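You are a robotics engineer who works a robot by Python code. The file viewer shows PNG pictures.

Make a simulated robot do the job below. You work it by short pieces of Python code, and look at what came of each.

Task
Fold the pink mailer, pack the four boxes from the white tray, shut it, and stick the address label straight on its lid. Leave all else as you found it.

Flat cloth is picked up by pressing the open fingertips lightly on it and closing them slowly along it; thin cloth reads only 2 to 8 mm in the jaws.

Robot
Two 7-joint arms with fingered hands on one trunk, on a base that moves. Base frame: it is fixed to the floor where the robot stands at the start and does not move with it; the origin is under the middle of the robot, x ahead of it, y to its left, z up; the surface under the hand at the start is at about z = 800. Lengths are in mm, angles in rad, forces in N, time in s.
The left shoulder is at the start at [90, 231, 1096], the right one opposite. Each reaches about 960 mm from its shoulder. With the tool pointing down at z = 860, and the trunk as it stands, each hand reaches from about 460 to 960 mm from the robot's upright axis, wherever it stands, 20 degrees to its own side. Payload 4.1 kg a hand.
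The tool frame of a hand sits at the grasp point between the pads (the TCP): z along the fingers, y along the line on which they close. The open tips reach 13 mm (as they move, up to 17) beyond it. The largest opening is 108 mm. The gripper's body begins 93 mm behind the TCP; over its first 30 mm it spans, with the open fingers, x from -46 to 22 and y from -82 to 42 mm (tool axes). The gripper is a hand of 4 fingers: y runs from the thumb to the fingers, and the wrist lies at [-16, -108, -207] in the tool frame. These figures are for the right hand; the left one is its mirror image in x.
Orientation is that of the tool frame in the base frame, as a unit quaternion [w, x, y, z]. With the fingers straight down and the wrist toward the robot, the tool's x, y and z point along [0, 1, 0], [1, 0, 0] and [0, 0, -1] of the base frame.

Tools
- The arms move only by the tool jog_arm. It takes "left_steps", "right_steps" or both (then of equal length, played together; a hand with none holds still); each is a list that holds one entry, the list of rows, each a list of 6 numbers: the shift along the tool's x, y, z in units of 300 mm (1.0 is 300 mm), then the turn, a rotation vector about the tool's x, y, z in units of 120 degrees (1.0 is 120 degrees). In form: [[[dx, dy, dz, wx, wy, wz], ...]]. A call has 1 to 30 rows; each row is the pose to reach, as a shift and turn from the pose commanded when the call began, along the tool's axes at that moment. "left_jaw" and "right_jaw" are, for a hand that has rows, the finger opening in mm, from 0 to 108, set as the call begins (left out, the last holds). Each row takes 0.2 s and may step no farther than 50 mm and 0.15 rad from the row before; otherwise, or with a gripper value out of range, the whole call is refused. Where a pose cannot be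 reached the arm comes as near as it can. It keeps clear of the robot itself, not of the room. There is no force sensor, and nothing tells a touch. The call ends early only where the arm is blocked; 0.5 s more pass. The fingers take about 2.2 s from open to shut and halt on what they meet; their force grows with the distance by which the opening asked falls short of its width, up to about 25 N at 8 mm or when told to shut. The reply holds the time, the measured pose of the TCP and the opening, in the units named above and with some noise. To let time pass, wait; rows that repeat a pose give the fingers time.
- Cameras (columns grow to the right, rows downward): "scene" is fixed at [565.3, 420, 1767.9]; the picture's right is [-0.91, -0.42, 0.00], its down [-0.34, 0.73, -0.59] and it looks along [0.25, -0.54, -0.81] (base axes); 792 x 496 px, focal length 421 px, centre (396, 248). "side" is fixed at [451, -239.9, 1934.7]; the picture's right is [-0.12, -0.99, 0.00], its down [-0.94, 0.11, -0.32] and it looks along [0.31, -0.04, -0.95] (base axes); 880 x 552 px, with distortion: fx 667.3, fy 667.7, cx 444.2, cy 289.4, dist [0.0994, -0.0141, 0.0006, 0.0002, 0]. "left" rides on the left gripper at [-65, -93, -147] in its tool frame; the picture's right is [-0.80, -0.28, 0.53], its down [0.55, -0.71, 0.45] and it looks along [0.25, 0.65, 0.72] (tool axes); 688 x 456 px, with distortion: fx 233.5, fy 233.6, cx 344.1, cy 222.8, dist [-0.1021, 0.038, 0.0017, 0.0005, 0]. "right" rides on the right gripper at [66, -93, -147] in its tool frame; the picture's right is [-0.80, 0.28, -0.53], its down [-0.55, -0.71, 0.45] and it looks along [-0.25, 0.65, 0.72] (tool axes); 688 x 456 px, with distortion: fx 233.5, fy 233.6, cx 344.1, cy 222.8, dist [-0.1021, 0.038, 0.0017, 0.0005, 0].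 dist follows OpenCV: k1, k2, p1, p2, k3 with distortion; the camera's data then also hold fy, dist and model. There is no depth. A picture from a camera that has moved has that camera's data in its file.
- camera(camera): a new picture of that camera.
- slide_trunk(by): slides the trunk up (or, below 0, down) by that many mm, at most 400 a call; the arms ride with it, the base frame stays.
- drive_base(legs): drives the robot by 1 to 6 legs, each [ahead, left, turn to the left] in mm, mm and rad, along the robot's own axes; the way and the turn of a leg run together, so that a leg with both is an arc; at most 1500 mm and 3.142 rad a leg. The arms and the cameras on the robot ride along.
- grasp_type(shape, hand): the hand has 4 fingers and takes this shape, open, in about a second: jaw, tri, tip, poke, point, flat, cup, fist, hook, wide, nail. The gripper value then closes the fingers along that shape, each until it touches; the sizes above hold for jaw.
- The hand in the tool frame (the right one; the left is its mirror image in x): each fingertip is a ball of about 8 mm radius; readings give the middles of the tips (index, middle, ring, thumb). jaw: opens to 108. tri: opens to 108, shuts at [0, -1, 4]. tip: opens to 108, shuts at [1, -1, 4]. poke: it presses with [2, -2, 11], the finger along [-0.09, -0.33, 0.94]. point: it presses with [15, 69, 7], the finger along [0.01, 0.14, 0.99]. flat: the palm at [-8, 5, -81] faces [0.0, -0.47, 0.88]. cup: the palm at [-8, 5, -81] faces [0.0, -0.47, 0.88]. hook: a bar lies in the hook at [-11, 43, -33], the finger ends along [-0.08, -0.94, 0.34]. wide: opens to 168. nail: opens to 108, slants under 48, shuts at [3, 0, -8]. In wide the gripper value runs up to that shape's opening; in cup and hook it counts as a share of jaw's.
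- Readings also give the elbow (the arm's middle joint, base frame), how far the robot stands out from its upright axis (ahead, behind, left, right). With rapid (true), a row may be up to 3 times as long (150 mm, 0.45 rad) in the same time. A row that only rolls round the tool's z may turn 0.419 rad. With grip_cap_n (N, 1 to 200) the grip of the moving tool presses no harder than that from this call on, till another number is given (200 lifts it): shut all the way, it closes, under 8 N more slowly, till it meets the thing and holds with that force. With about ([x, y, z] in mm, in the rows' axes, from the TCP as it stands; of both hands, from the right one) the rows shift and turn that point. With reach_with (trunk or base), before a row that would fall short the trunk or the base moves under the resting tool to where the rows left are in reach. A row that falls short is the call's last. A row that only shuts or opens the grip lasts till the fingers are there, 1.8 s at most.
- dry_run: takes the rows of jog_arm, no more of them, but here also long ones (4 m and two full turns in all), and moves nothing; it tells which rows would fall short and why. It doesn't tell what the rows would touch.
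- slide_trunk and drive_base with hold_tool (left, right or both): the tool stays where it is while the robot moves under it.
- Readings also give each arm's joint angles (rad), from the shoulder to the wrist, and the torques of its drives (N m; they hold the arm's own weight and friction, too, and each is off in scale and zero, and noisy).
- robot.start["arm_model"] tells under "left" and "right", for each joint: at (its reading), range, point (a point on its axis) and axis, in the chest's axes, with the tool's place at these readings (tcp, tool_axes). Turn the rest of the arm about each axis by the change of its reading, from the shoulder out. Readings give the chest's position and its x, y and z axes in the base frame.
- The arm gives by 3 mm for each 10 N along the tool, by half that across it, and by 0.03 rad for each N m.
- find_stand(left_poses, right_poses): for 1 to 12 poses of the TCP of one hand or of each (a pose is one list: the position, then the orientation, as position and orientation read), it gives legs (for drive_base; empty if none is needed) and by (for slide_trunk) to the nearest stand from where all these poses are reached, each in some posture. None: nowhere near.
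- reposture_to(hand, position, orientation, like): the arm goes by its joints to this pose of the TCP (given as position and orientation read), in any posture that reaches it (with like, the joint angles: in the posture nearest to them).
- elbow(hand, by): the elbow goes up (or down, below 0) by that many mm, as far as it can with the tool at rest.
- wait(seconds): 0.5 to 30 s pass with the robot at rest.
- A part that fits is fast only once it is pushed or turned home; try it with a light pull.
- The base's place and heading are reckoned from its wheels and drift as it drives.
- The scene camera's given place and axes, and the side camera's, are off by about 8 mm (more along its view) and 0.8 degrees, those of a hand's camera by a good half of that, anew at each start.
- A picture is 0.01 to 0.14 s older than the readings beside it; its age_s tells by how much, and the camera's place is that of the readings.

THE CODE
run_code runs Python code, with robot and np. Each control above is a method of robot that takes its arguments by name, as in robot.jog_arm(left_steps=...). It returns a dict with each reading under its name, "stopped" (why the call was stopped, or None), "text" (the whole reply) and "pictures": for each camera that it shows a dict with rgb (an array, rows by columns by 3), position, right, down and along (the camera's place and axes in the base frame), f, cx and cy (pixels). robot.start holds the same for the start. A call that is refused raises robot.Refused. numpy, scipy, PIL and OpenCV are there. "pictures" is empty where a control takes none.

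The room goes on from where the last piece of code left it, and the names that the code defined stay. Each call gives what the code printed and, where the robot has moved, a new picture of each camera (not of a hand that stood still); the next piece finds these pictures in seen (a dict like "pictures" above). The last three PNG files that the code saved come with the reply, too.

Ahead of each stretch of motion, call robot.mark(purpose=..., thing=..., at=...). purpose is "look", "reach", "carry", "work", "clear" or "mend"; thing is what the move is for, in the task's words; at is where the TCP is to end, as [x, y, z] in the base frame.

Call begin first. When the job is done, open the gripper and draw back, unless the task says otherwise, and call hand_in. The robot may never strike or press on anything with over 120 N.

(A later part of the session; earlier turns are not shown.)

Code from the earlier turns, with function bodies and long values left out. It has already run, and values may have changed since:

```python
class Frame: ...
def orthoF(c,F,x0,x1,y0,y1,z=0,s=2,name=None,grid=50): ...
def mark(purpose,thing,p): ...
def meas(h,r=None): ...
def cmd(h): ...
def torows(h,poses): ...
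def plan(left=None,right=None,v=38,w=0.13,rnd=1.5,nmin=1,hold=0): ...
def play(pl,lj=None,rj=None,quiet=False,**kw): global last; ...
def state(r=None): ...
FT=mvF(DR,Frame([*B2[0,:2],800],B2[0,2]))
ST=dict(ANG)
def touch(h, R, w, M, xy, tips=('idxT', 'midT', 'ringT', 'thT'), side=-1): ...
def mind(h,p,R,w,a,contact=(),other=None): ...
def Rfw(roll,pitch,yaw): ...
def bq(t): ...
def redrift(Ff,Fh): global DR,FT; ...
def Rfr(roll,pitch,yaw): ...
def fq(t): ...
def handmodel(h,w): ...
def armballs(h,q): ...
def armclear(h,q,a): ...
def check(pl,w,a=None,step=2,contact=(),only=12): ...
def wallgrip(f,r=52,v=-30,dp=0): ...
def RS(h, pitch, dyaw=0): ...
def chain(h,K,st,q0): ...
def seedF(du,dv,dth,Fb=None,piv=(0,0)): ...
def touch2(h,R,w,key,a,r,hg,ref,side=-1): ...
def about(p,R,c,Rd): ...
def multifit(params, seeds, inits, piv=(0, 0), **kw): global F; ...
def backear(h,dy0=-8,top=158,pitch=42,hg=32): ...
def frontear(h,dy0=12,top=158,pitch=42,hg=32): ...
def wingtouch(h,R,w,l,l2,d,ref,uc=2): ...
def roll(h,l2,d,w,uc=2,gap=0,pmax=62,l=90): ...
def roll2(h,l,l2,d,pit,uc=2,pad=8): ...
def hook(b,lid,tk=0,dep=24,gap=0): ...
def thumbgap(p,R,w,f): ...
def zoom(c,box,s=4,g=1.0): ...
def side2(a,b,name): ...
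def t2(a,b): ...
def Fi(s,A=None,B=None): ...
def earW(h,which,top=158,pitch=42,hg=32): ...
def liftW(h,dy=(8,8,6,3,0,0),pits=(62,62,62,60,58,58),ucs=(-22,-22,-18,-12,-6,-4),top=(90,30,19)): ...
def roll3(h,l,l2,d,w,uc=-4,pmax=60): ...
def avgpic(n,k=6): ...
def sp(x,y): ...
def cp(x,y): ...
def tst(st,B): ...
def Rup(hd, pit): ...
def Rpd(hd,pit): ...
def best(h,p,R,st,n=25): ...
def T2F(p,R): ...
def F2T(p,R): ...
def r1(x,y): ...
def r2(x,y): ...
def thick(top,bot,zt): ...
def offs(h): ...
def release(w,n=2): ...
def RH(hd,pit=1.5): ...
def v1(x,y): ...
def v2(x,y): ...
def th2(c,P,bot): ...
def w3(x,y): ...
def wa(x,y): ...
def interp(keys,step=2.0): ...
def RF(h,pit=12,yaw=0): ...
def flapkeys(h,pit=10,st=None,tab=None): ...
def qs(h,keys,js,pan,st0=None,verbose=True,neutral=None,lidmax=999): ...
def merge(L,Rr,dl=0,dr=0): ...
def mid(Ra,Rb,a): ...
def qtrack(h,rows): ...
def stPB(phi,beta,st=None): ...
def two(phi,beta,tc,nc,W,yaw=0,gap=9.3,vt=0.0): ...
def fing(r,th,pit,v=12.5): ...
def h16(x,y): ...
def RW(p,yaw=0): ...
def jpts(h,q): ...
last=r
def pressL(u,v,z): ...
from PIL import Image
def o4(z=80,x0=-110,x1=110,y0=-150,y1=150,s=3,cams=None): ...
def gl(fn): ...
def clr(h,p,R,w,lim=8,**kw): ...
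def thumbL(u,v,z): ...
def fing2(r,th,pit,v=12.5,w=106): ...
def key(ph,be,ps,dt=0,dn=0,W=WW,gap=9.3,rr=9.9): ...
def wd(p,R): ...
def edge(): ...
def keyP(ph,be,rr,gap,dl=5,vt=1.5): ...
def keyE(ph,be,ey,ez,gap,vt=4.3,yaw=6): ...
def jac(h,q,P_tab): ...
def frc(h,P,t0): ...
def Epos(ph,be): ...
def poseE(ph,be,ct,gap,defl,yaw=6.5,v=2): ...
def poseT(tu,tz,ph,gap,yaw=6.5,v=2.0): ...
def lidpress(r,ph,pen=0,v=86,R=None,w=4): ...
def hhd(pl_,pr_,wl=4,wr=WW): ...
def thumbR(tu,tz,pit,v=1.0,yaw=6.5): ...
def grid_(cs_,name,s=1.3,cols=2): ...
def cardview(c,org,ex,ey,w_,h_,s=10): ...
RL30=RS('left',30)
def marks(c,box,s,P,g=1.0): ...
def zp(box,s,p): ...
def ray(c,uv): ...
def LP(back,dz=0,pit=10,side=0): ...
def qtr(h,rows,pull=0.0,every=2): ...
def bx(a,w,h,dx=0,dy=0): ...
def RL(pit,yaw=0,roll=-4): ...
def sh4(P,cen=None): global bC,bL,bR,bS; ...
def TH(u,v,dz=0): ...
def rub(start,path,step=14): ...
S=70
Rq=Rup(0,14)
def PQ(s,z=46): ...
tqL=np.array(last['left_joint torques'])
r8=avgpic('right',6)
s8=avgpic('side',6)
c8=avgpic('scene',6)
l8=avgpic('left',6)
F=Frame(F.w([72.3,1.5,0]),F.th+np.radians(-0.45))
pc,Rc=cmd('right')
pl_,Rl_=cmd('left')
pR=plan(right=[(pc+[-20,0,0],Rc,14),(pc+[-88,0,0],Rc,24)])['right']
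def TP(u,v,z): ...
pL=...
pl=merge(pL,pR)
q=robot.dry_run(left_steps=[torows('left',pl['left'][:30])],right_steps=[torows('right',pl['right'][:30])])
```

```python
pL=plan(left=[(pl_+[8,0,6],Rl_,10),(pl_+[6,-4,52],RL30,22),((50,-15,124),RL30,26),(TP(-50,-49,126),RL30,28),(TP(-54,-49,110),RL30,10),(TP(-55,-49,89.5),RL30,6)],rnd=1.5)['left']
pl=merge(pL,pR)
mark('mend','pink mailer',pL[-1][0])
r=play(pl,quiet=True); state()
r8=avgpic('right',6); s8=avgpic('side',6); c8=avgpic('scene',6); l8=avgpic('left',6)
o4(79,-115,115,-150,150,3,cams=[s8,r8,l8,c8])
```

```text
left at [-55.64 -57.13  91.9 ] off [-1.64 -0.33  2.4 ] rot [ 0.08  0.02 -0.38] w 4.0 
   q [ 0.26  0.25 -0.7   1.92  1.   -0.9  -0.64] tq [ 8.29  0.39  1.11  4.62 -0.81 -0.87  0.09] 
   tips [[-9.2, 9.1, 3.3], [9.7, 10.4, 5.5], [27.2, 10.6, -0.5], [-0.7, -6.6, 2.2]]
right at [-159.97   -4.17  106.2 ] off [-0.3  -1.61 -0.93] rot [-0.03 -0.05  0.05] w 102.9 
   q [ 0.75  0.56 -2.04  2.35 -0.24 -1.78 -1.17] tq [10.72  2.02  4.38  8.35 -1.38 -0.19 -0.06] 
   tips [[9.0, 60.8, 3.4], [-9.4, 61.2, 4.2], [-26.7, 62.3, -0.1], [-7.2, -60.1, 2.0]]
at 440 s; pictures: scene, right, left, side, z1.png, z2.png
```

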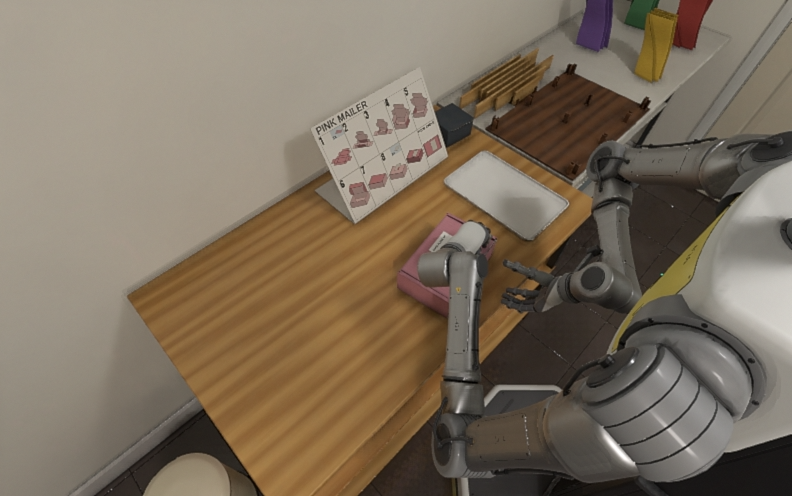

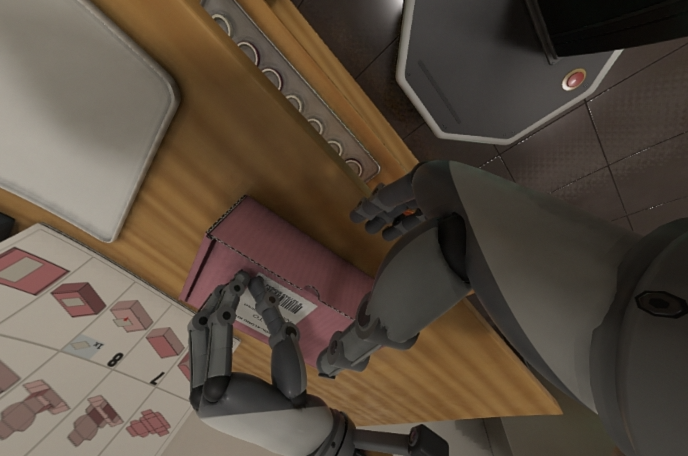

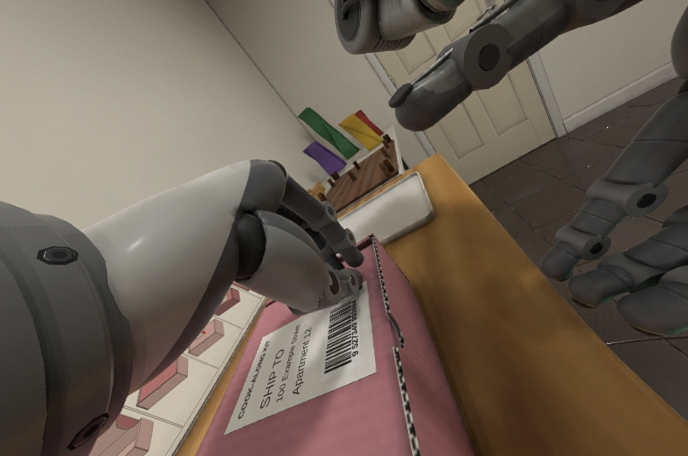

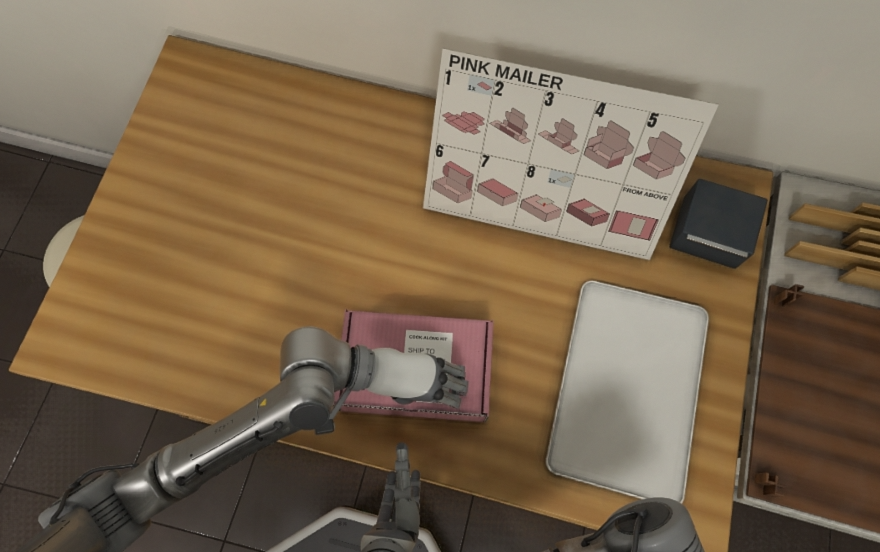

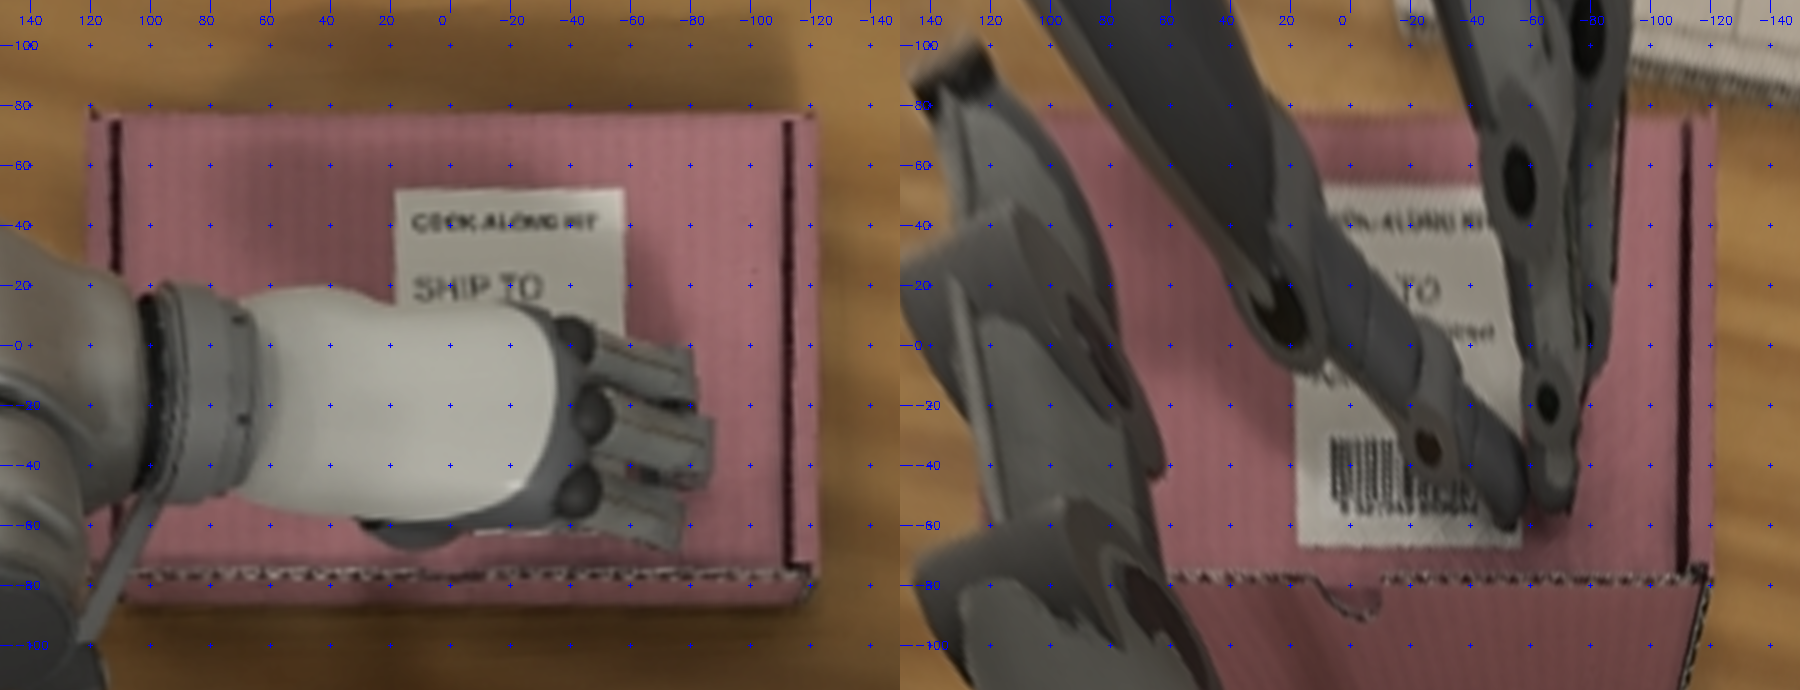

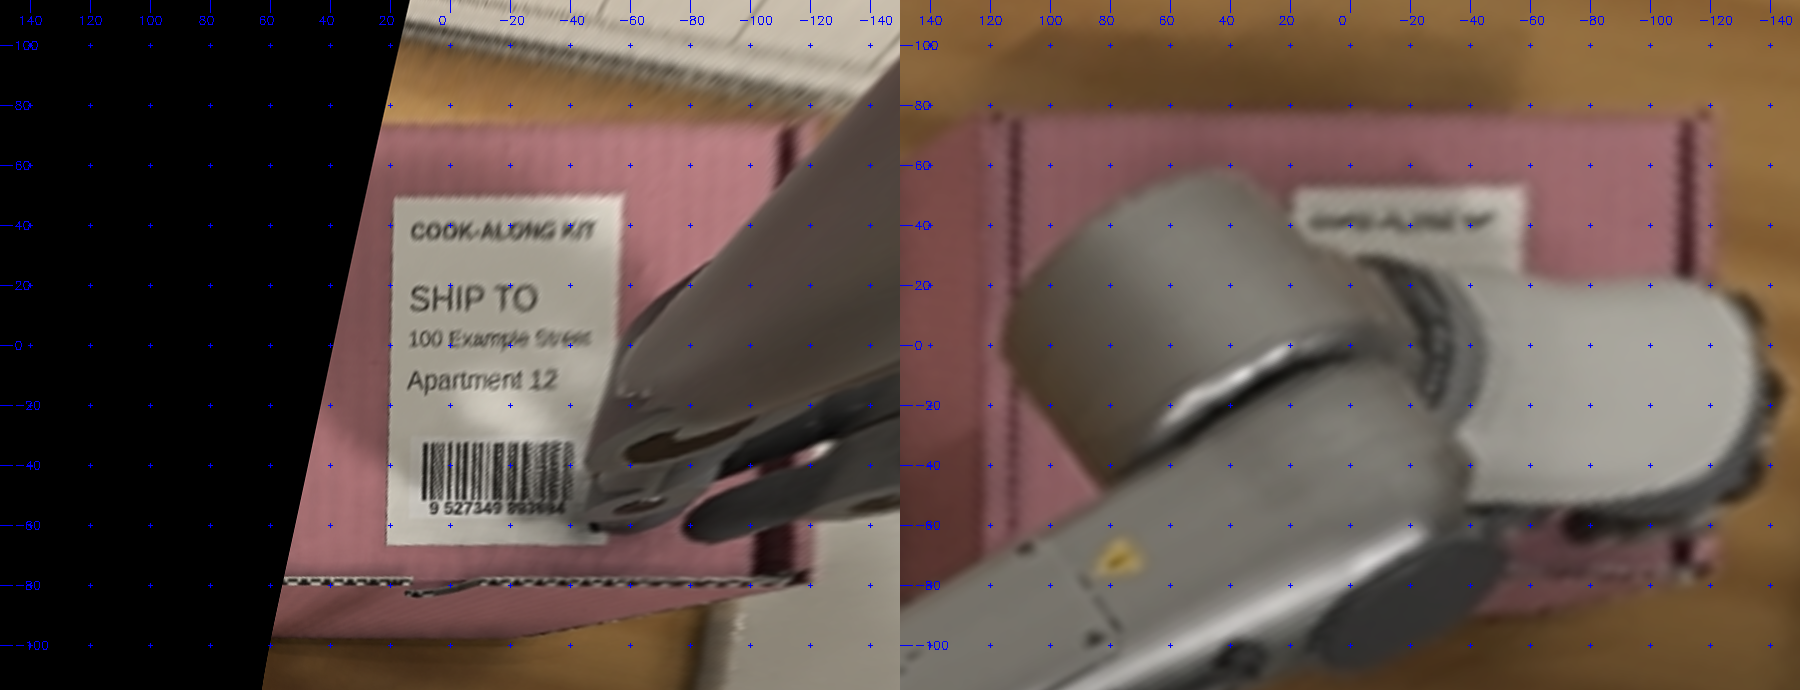

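```python
l8=avgpic('left',12); r8=avgpic('right',12)
zoom(l8,(210,270,420,456),6,1.35).save('z1.png')
zoom(r8,(175,225,345,365),7,1.35).save('z2.png')
orthoF(l8,F,-90,70,-80,50,z=75.5,s=7,grid=0,name='z3.png');
```

```text
at 440 s; pictures: z1.png, z2.png, z3.png
```

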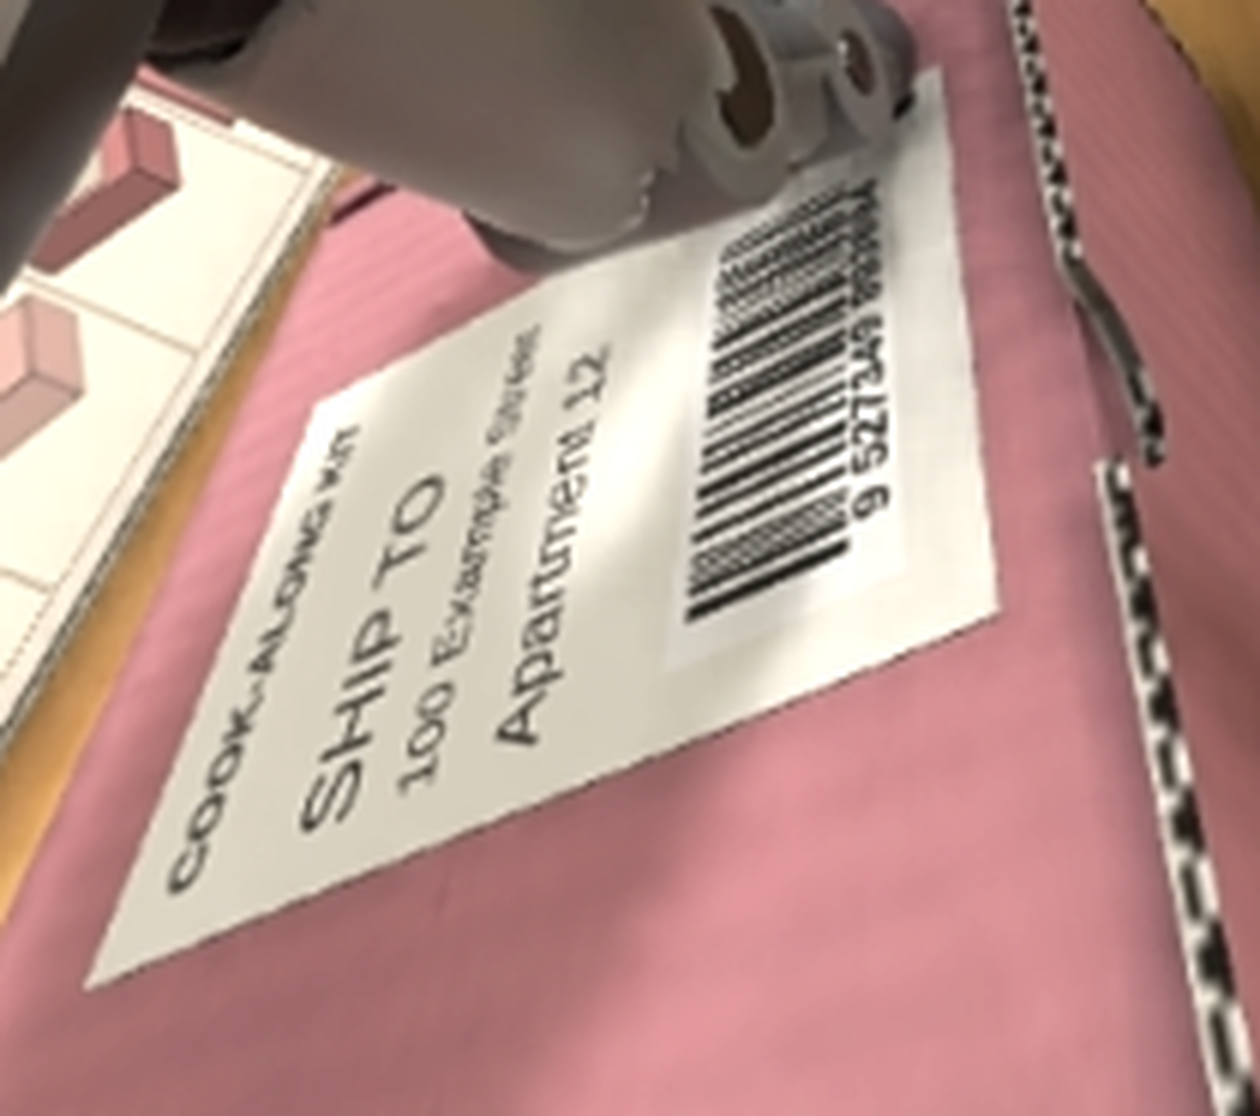

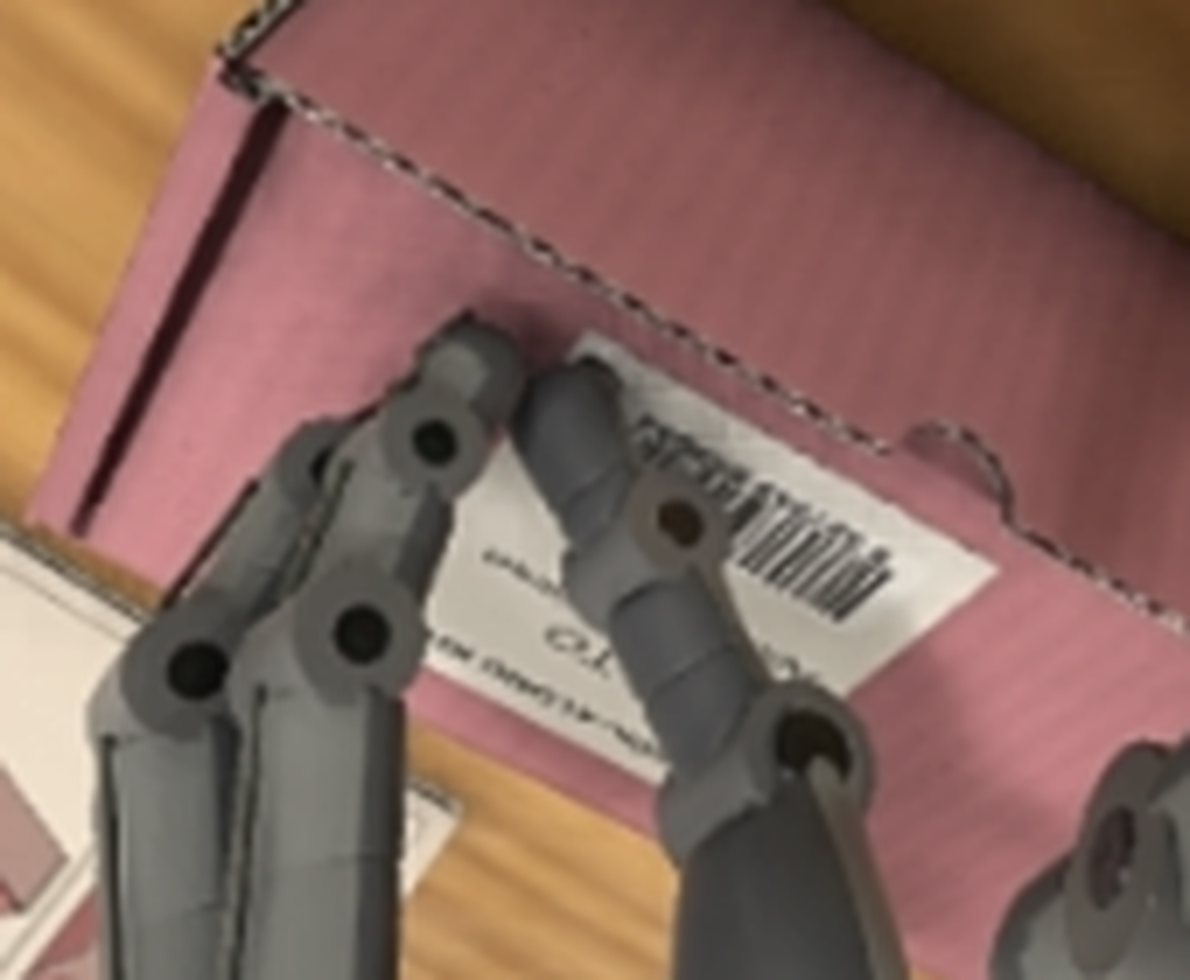

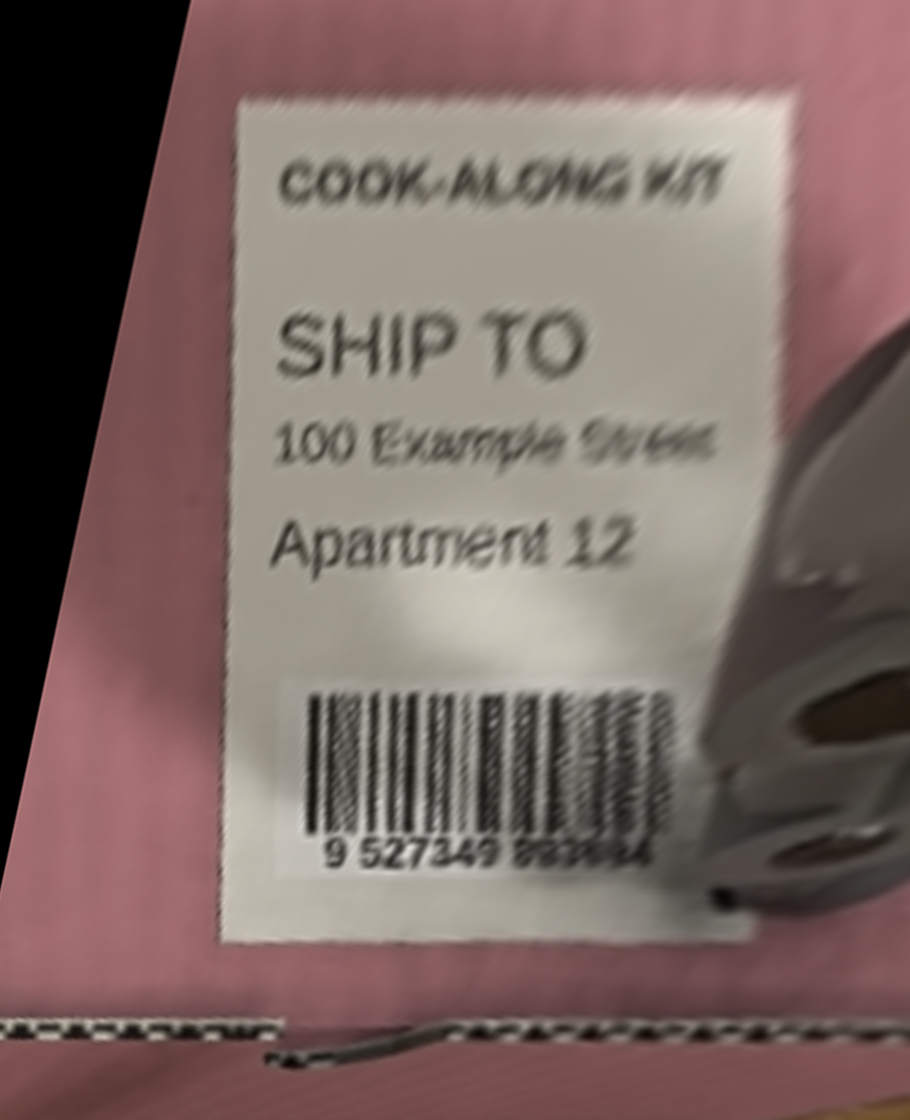

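```python
pL=plan(left=[(TP(-55,-49,110),RL30,8),(TP(-54,8,112),RL30,20)],rnd=1.2)
mark('reach','address label',pL['left'][-1][0])
r=play(pL,quiet=True); state()
r8=avgpic('right',6); s8=avgpic('side',6); c8=avgpic('scene',6); l8=avgpic('left',6)
o4(79,-115,115,-150,150,3,cams=[s8,r8,l8,c8])
zoom(r8,(165,185,385,365),6,1.35).save('z3.png')
```

```text
left at [-53.79   0.91 111.4 ] off [-0.79  0.71 -0.6 ] rot [ 0.09 -0.11  0.01] w 4.6 
   q [ 0.21  0.36 -0.63  2.05  1.07 -0.95 -0.63] tq [11.97  0.07  3.83  9.88 -0.05  0.71  0.24] 
   tips [[-9.2, 9.1, 3.3], [9.7, 10.4, 5.5], [27.2, 10.6, -0.5], [-0.6, -10.8, 2.7]]
right at [-158.96   -1.86  107.  ] off [ 0.7   0.71 -0.13] rot [-0.03  0.06  0.16] w 102.9 
   q [ 0.75  0.56 -2.04  2.35 -0.24 -1.78 -1.17] tq [10.72  2.35  4.43  8.28 -1.35 -0.25 -0.04] 
   tips [[9.0, 60.8, 3.4], [-9.4, 61.2, 4.2], [-26.7, 62.3, -0.1], [-7.2, -60.1, 2.0]]
at 442 s; pictures: scene, left, side, z1.png, z2.png, z3.png
```

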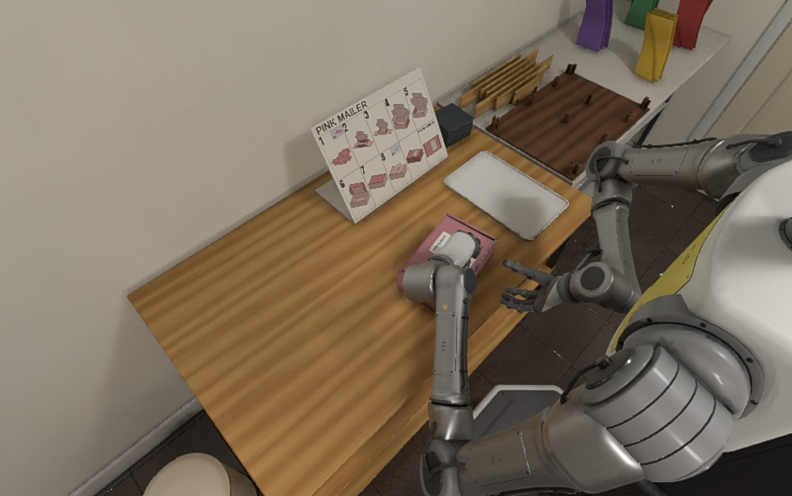

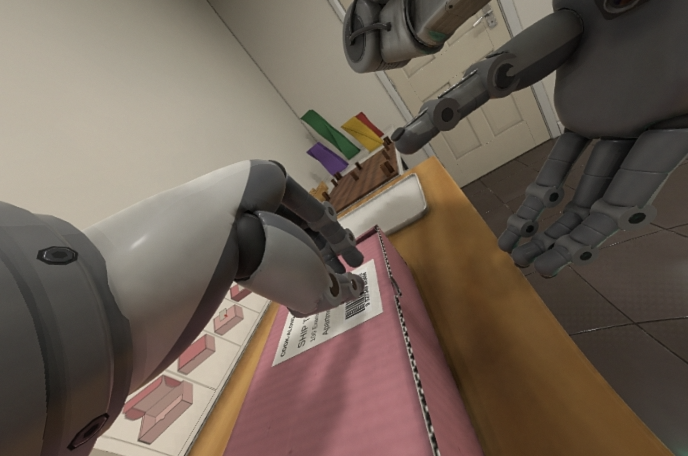

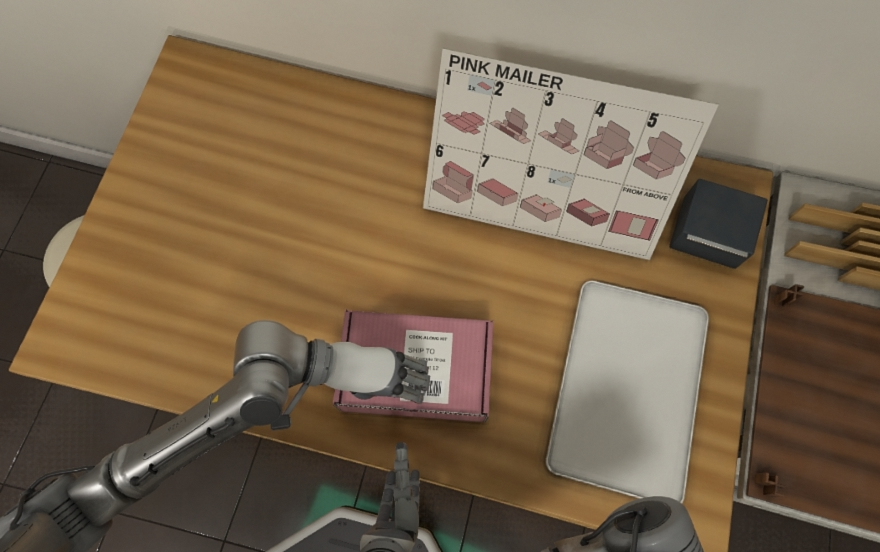

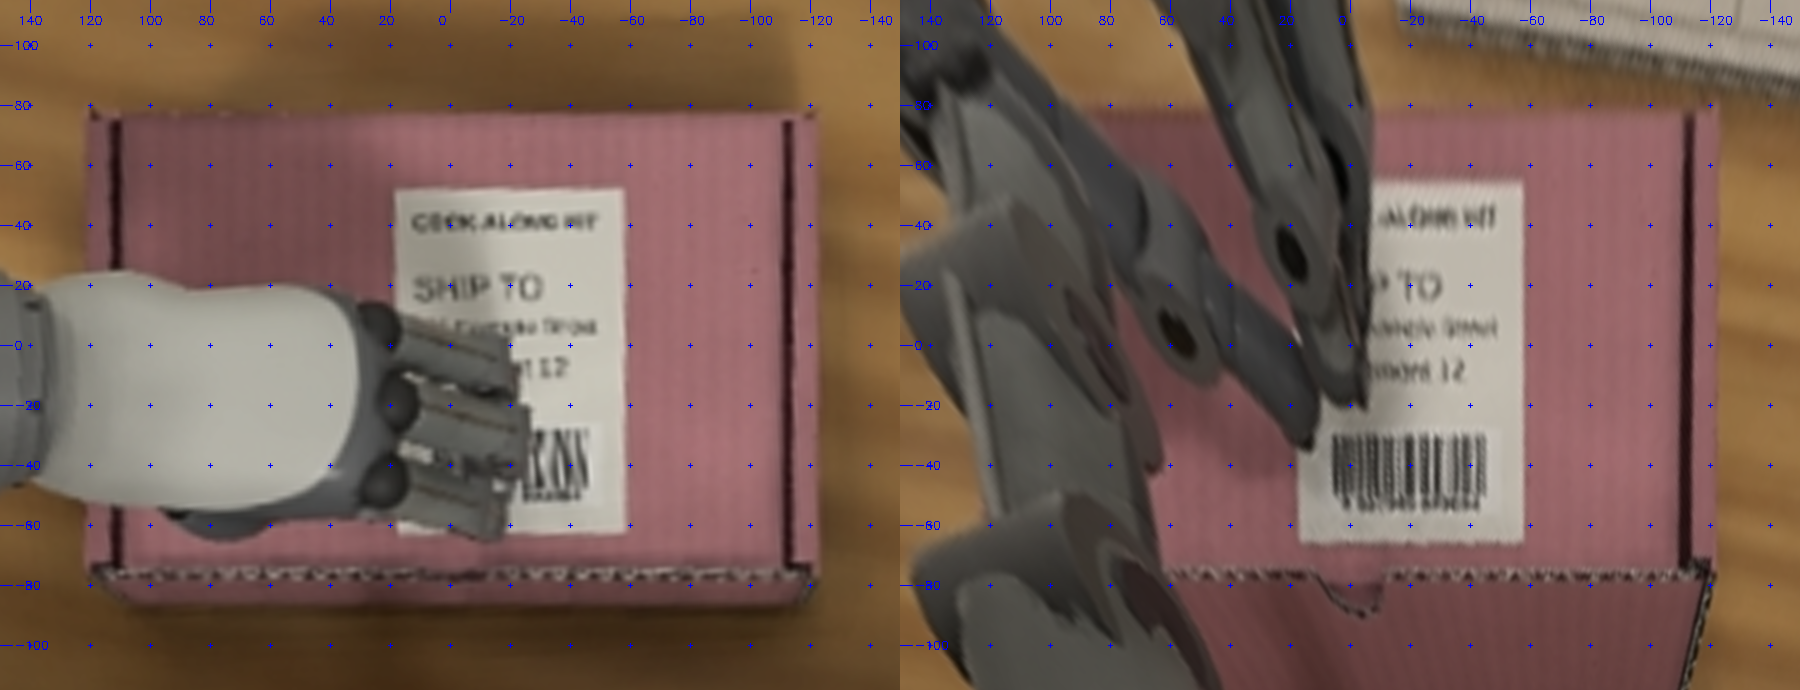

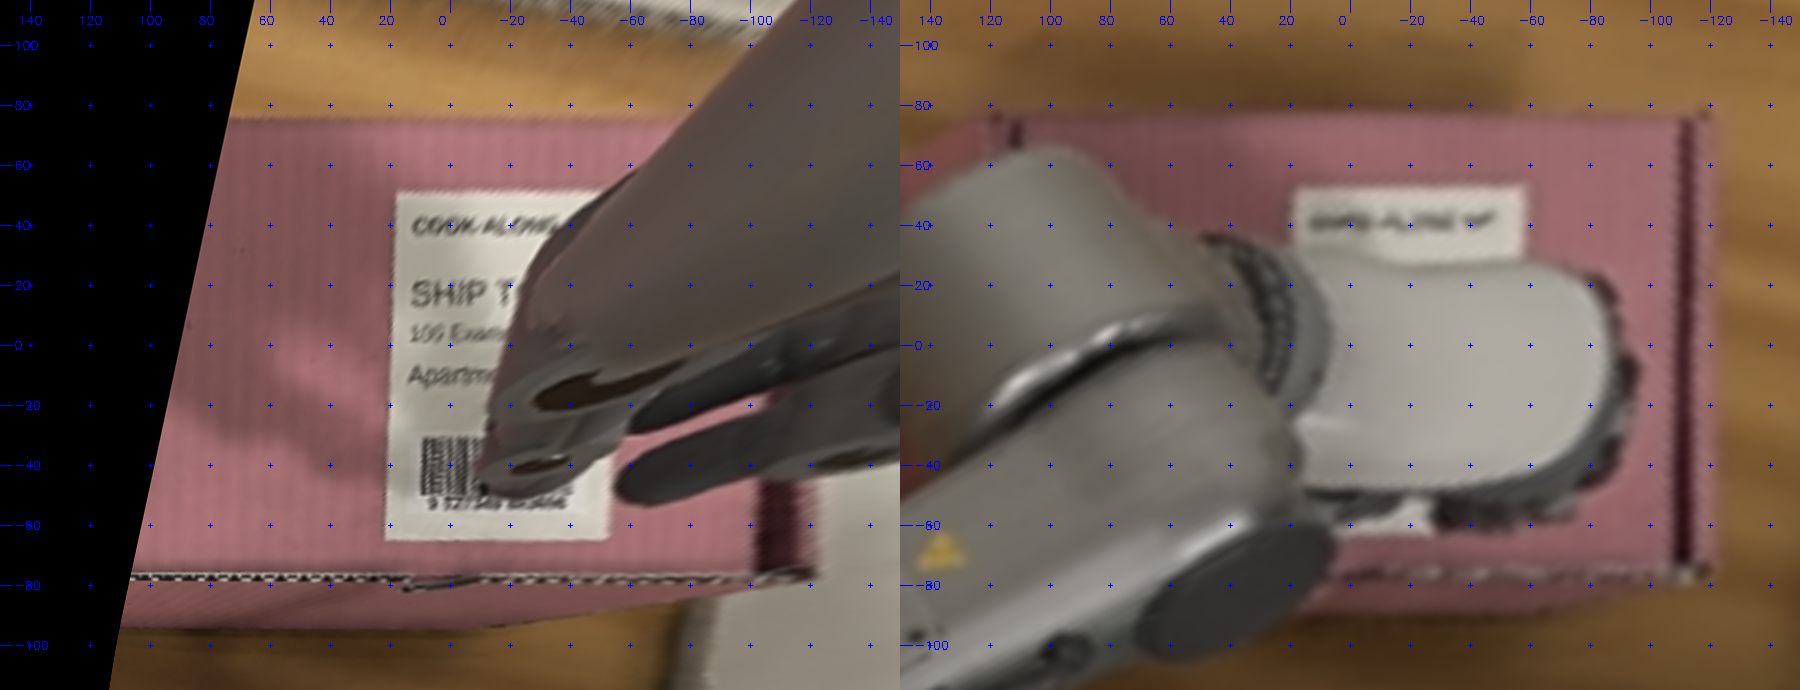

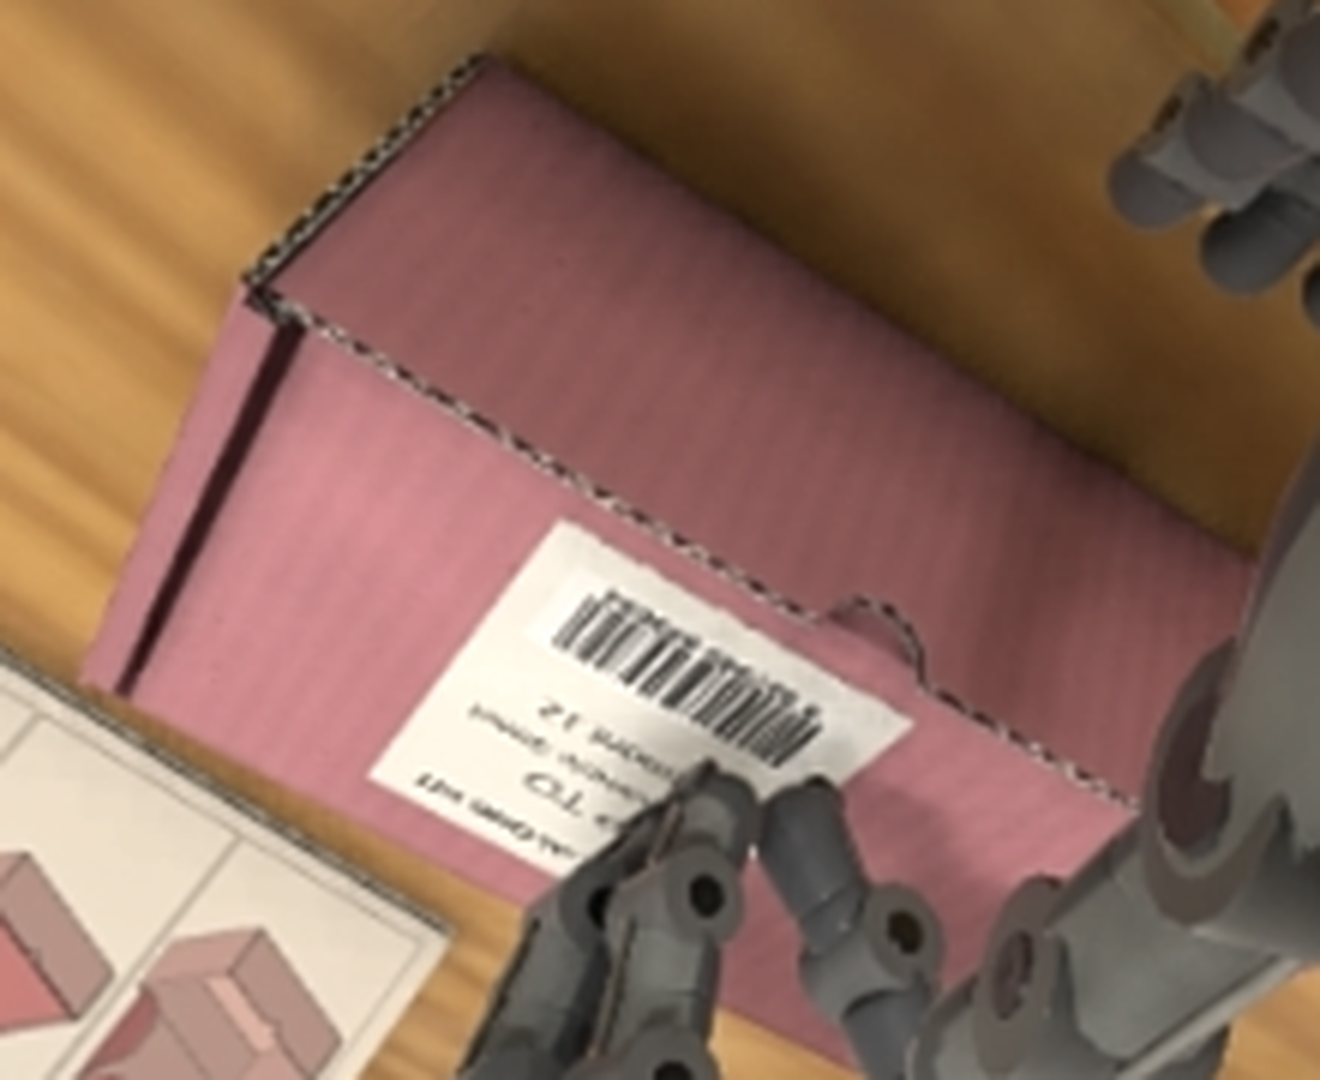

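```python
mark('work','address label',TP(-54,8,90))
r=play(plan(left=[(TP(-54,8,90),RL30,8)],hold=1),quiet=True); state()
pe=np.array([-40,240,215.])
mark('clear','pink mailer',pe)
up=plan(left=[(TP(-54,8,112),RL30,9),((-52,40,150),RL30,22),(pe,RS('left',25,15),34)],rnd=1.5)['left']
for i,(p,R) in enumerate(up): print(i,p.round(0),clr('left',p,R,min(108,4+10*max(0,i-1)),lim=12)[:2])
r=play({'left':up[:3]},quiet=True)
r=play({'left':up[3:]},lj=108,quiet=True); state()
r8=avgpic('right',8); s8=avgpic('side',10); c8=avgpic('scene',10); l8=avgpic('left',8)
o4(78,-115,115,-150,150,3,cams=[s8,r8,l8,c8])
```

```text
left at [-52.68   0.4   91.2 ] off [0.32 0.2  1.2 ] rot [ 0.09 -0.03 -0.13] w 5.2 
   q [ 0.2   0.37 -0.64  2.    1.1  -0.92 -0.69] tq [ 9.26  0.72  1.95  6.86 -0.41 -0.12  0.2 ] 
   tips [[-9.2, 9.1, 3.3], [9.7, 10.4, 5.5], [27.2, 10.6, -0.5], [-0.5, -5.9, 1.9]]
right at [-159.11   -1.58  106.9 ] off [ 0.55  0.98 -0.23] rot [-0.09 -0.01  0.12] w 102.9 
   q [ 0.75  0.56 -2.04  2.35 -0.24 -1.78 -1.17] tq [11.33  2.43  4.11  8.52 -1.43 -0.23 -0.08] 
   tips [[9.0, 60.8, 3.4], [-9.4, 61.2, 4.2], [-26.7, 62.3, -0.1], [-7.2, -60.1, 2.0]]
0 [-53.   0.  93.] ['idxT-f 12i', 'th3-lid -10o']
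1 [-53.   0. 101.] ['thT-lid -7o', 'idxT-tuck 5i']
2 [-53.   1. 110.] ['thT-lid -0o', 'thT-tuck 11i']
3 [-53.  11. 123.] ['thT-lid 10o']
4 [-52.  27. 137.] []
5 [-52.  47. 151.] []
6 [-50.  76. 162.] []
7 [-48. 107. 172.] []
8 [-46. 138. 182.] []
9 [-44. 170. 192.] []
10 [-42. 201. 202.] []
11 [-41. 229. 212.] []
12 [-40. 240. 215.] []
left at [-39.7  237.65 214.9 ] off [ 0.3  -2.35 -0.1 ] rot [ 0.3  -0.14 -0.41] w 104.4 
   q [-0.05  0.81 -0.14  2.44  1.31 -1.01 -0.43] tq [ 7.46  9.66  5.88  7.58 -0.39  0.88  0.26] 
   tips [[-8.4, 59.6, 3.7], [8.7, 62.1, 4.1], [26.6, 63.1, 1.2], [7.1, -61.9, 2.3]]
right at [-158.77   -1.21  106.8 ] off [ 0.89  1.35 -0.33] rot [-0.18  0.16 -0.05] w 102.9 
   q [ 0.75  0.56 -2.04  2.35 -0.24 -1.78 -1.17] tq [10.3   1.59  4.42  8.14 -1.41 -0.25 -0.07] 
   tips [[9.0, 60.8, 3.4], [-9.4, 61.2, 4.2], [-26.7, 62.3, -0.1], [-7.2, -60.1, 2.0]]
at 448 s; pictures: scene, left, side, z1.png, z2.png
```

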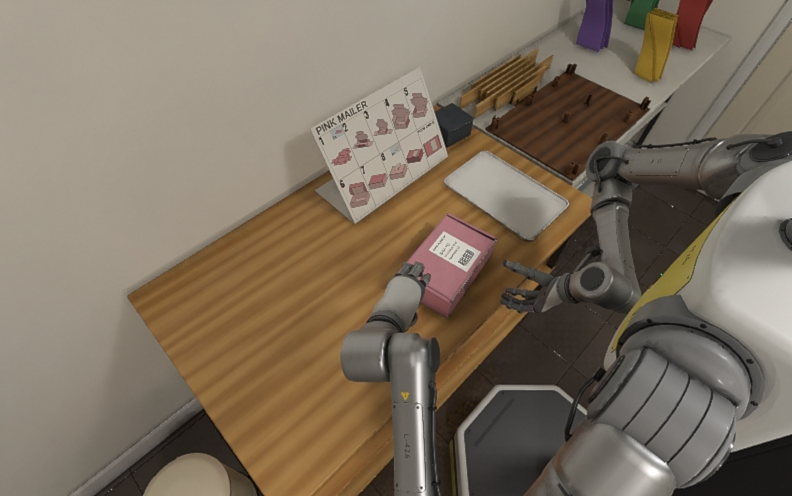

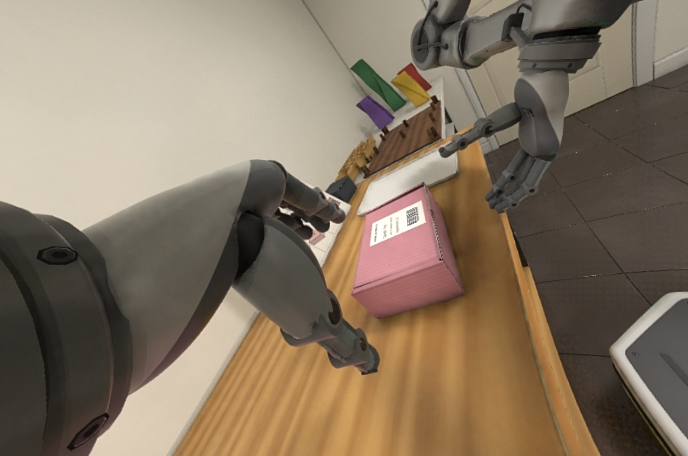

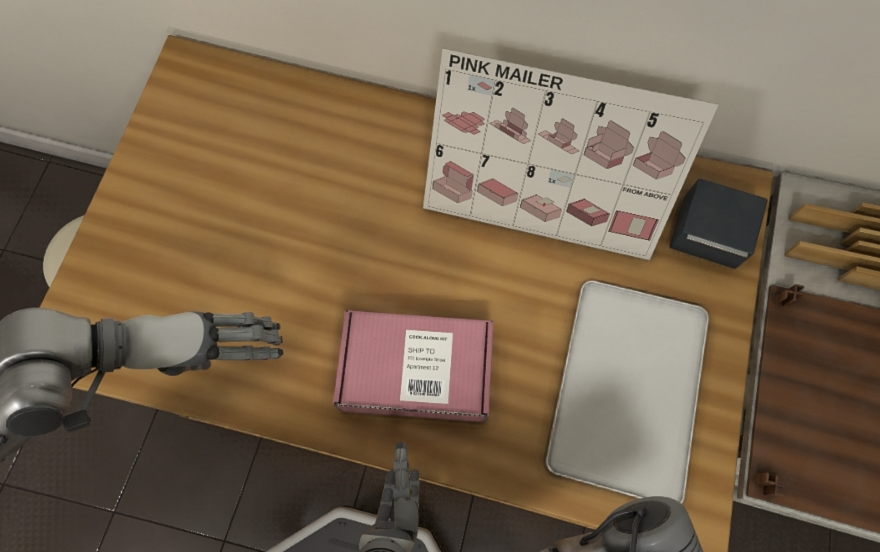

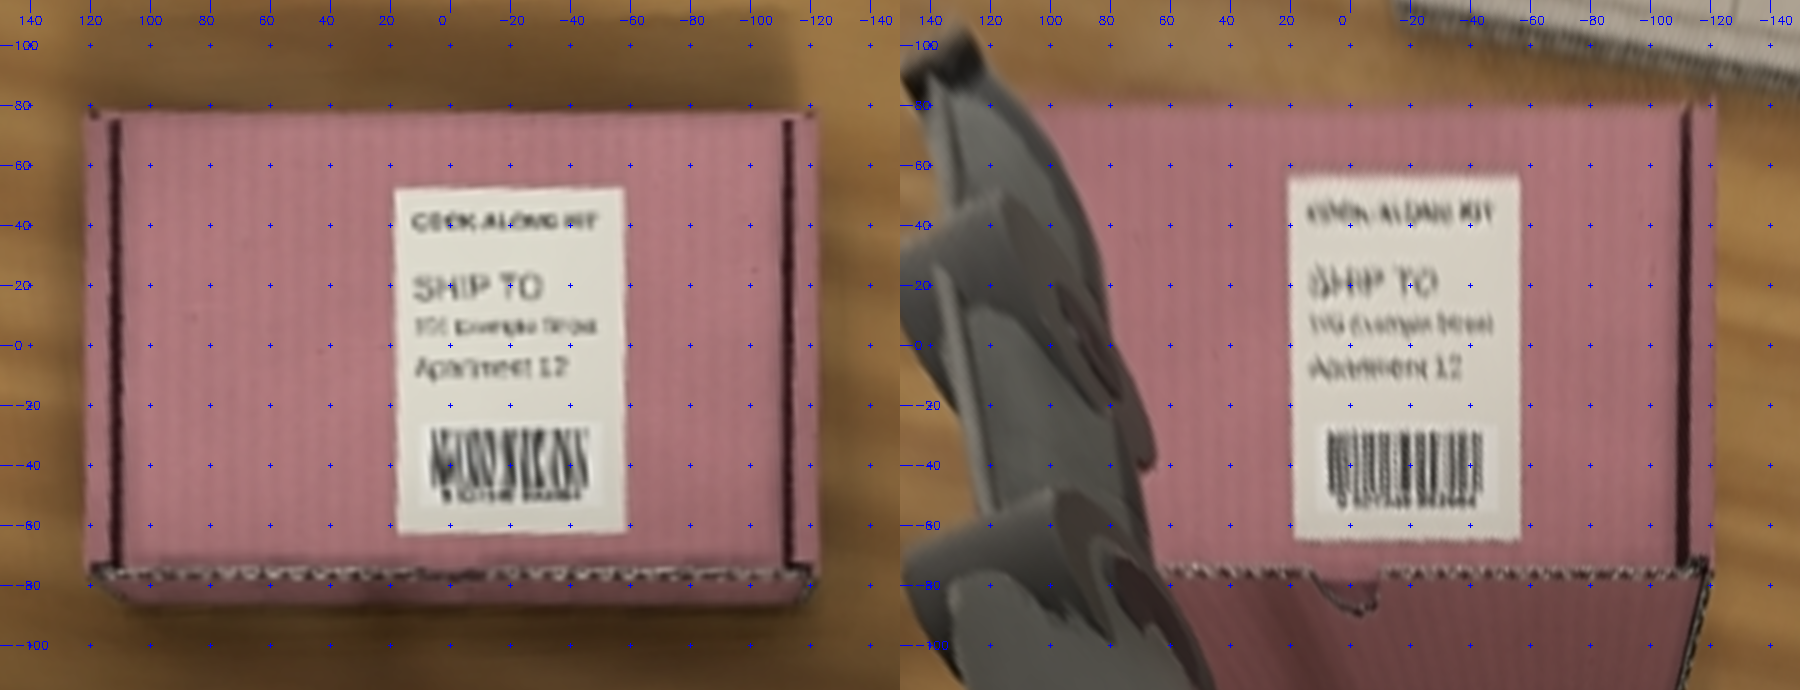

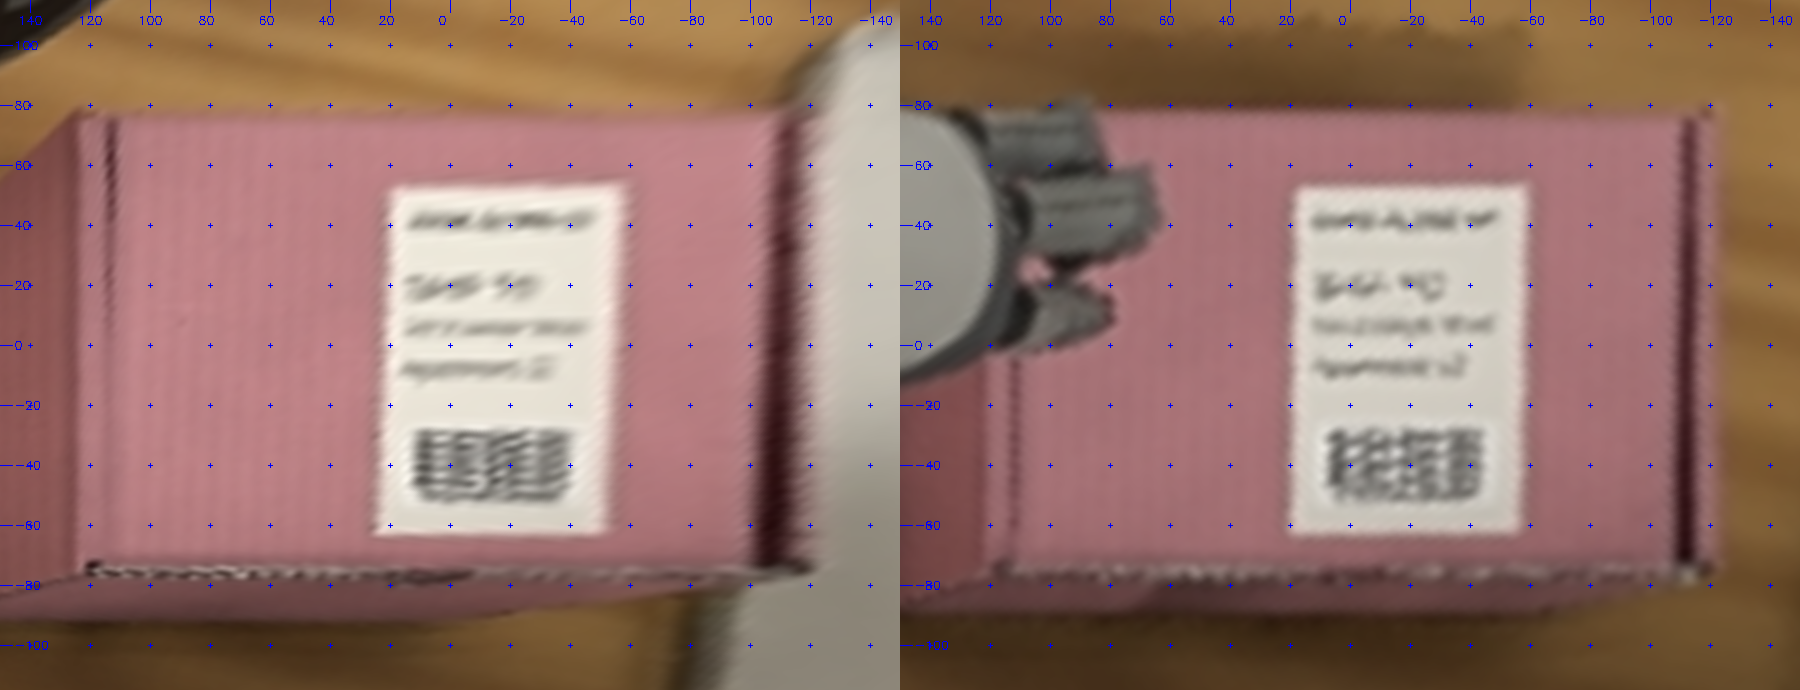

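```python
sA=s8; last=robot.wait(seconds=5)
s8=avgpic('side',10); c8=avgpic('scene',10); l8=avgpic('left',8)
im=orthoF(s8,F,-100,100,-140,140,z=77,s=5,grid=0).astype(float); G=im[...,1]; Rr=im[...,0]-im[...,2]
def edge_v(img,v0,us):
    out=[]
    for u in us:
        r_=int((100-u)*5); c0=int((140-v0)*5); g=np.abs(np.gradient(img[r_-2:r_+3,c0-20:c0+21].mean(0)))**2; out.append(140-(c0-20+(g*np.arange(41)).sum()/g.sum())/5)
    k=np.polyfit(us,out,1); return round(np.degrees(np.arctan(k[0])),2),round(k[1],1)
us=np.arange(-55,46,5.)
print('label left',edge_v(G,18,us),'label right',edge_v(G,-58.5,us),'lid gap L',edge_v(G,111.5,us),'lid gap R',edge_v(G,-112.5,us))
print('change over 5 s',np.abs(s8['rgb'].astype(float)-sA['rgb'])[305:425,330:500].max())
s0=robot.start['pictures']['side']['rgb']; c0=robot.start['pictures']['scene']['rgb']
side2(Image.fromarray(s0),Image.fromarray(s8['rgb']),'z1.png'); side2(Image.fromarray(c0),Image.fromarray(c8['rgb']),'z2.png')
zoom(l8,(335,170,485,330),7,1.2).save('z3.png')
```

```text
label left (np.float64(0.56), np.float64(18.2)) label right (np.float64(0.15), np.float64(-58.1)) lid gap L (np.float64(0.13), np.float64(111.7)) lid gap R (np.float64(0.06), np.float64(-112.7))
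change over 5 s 4.0
at 453 s; pictures: scene, side, z1.png, z2.png, z3.png
```

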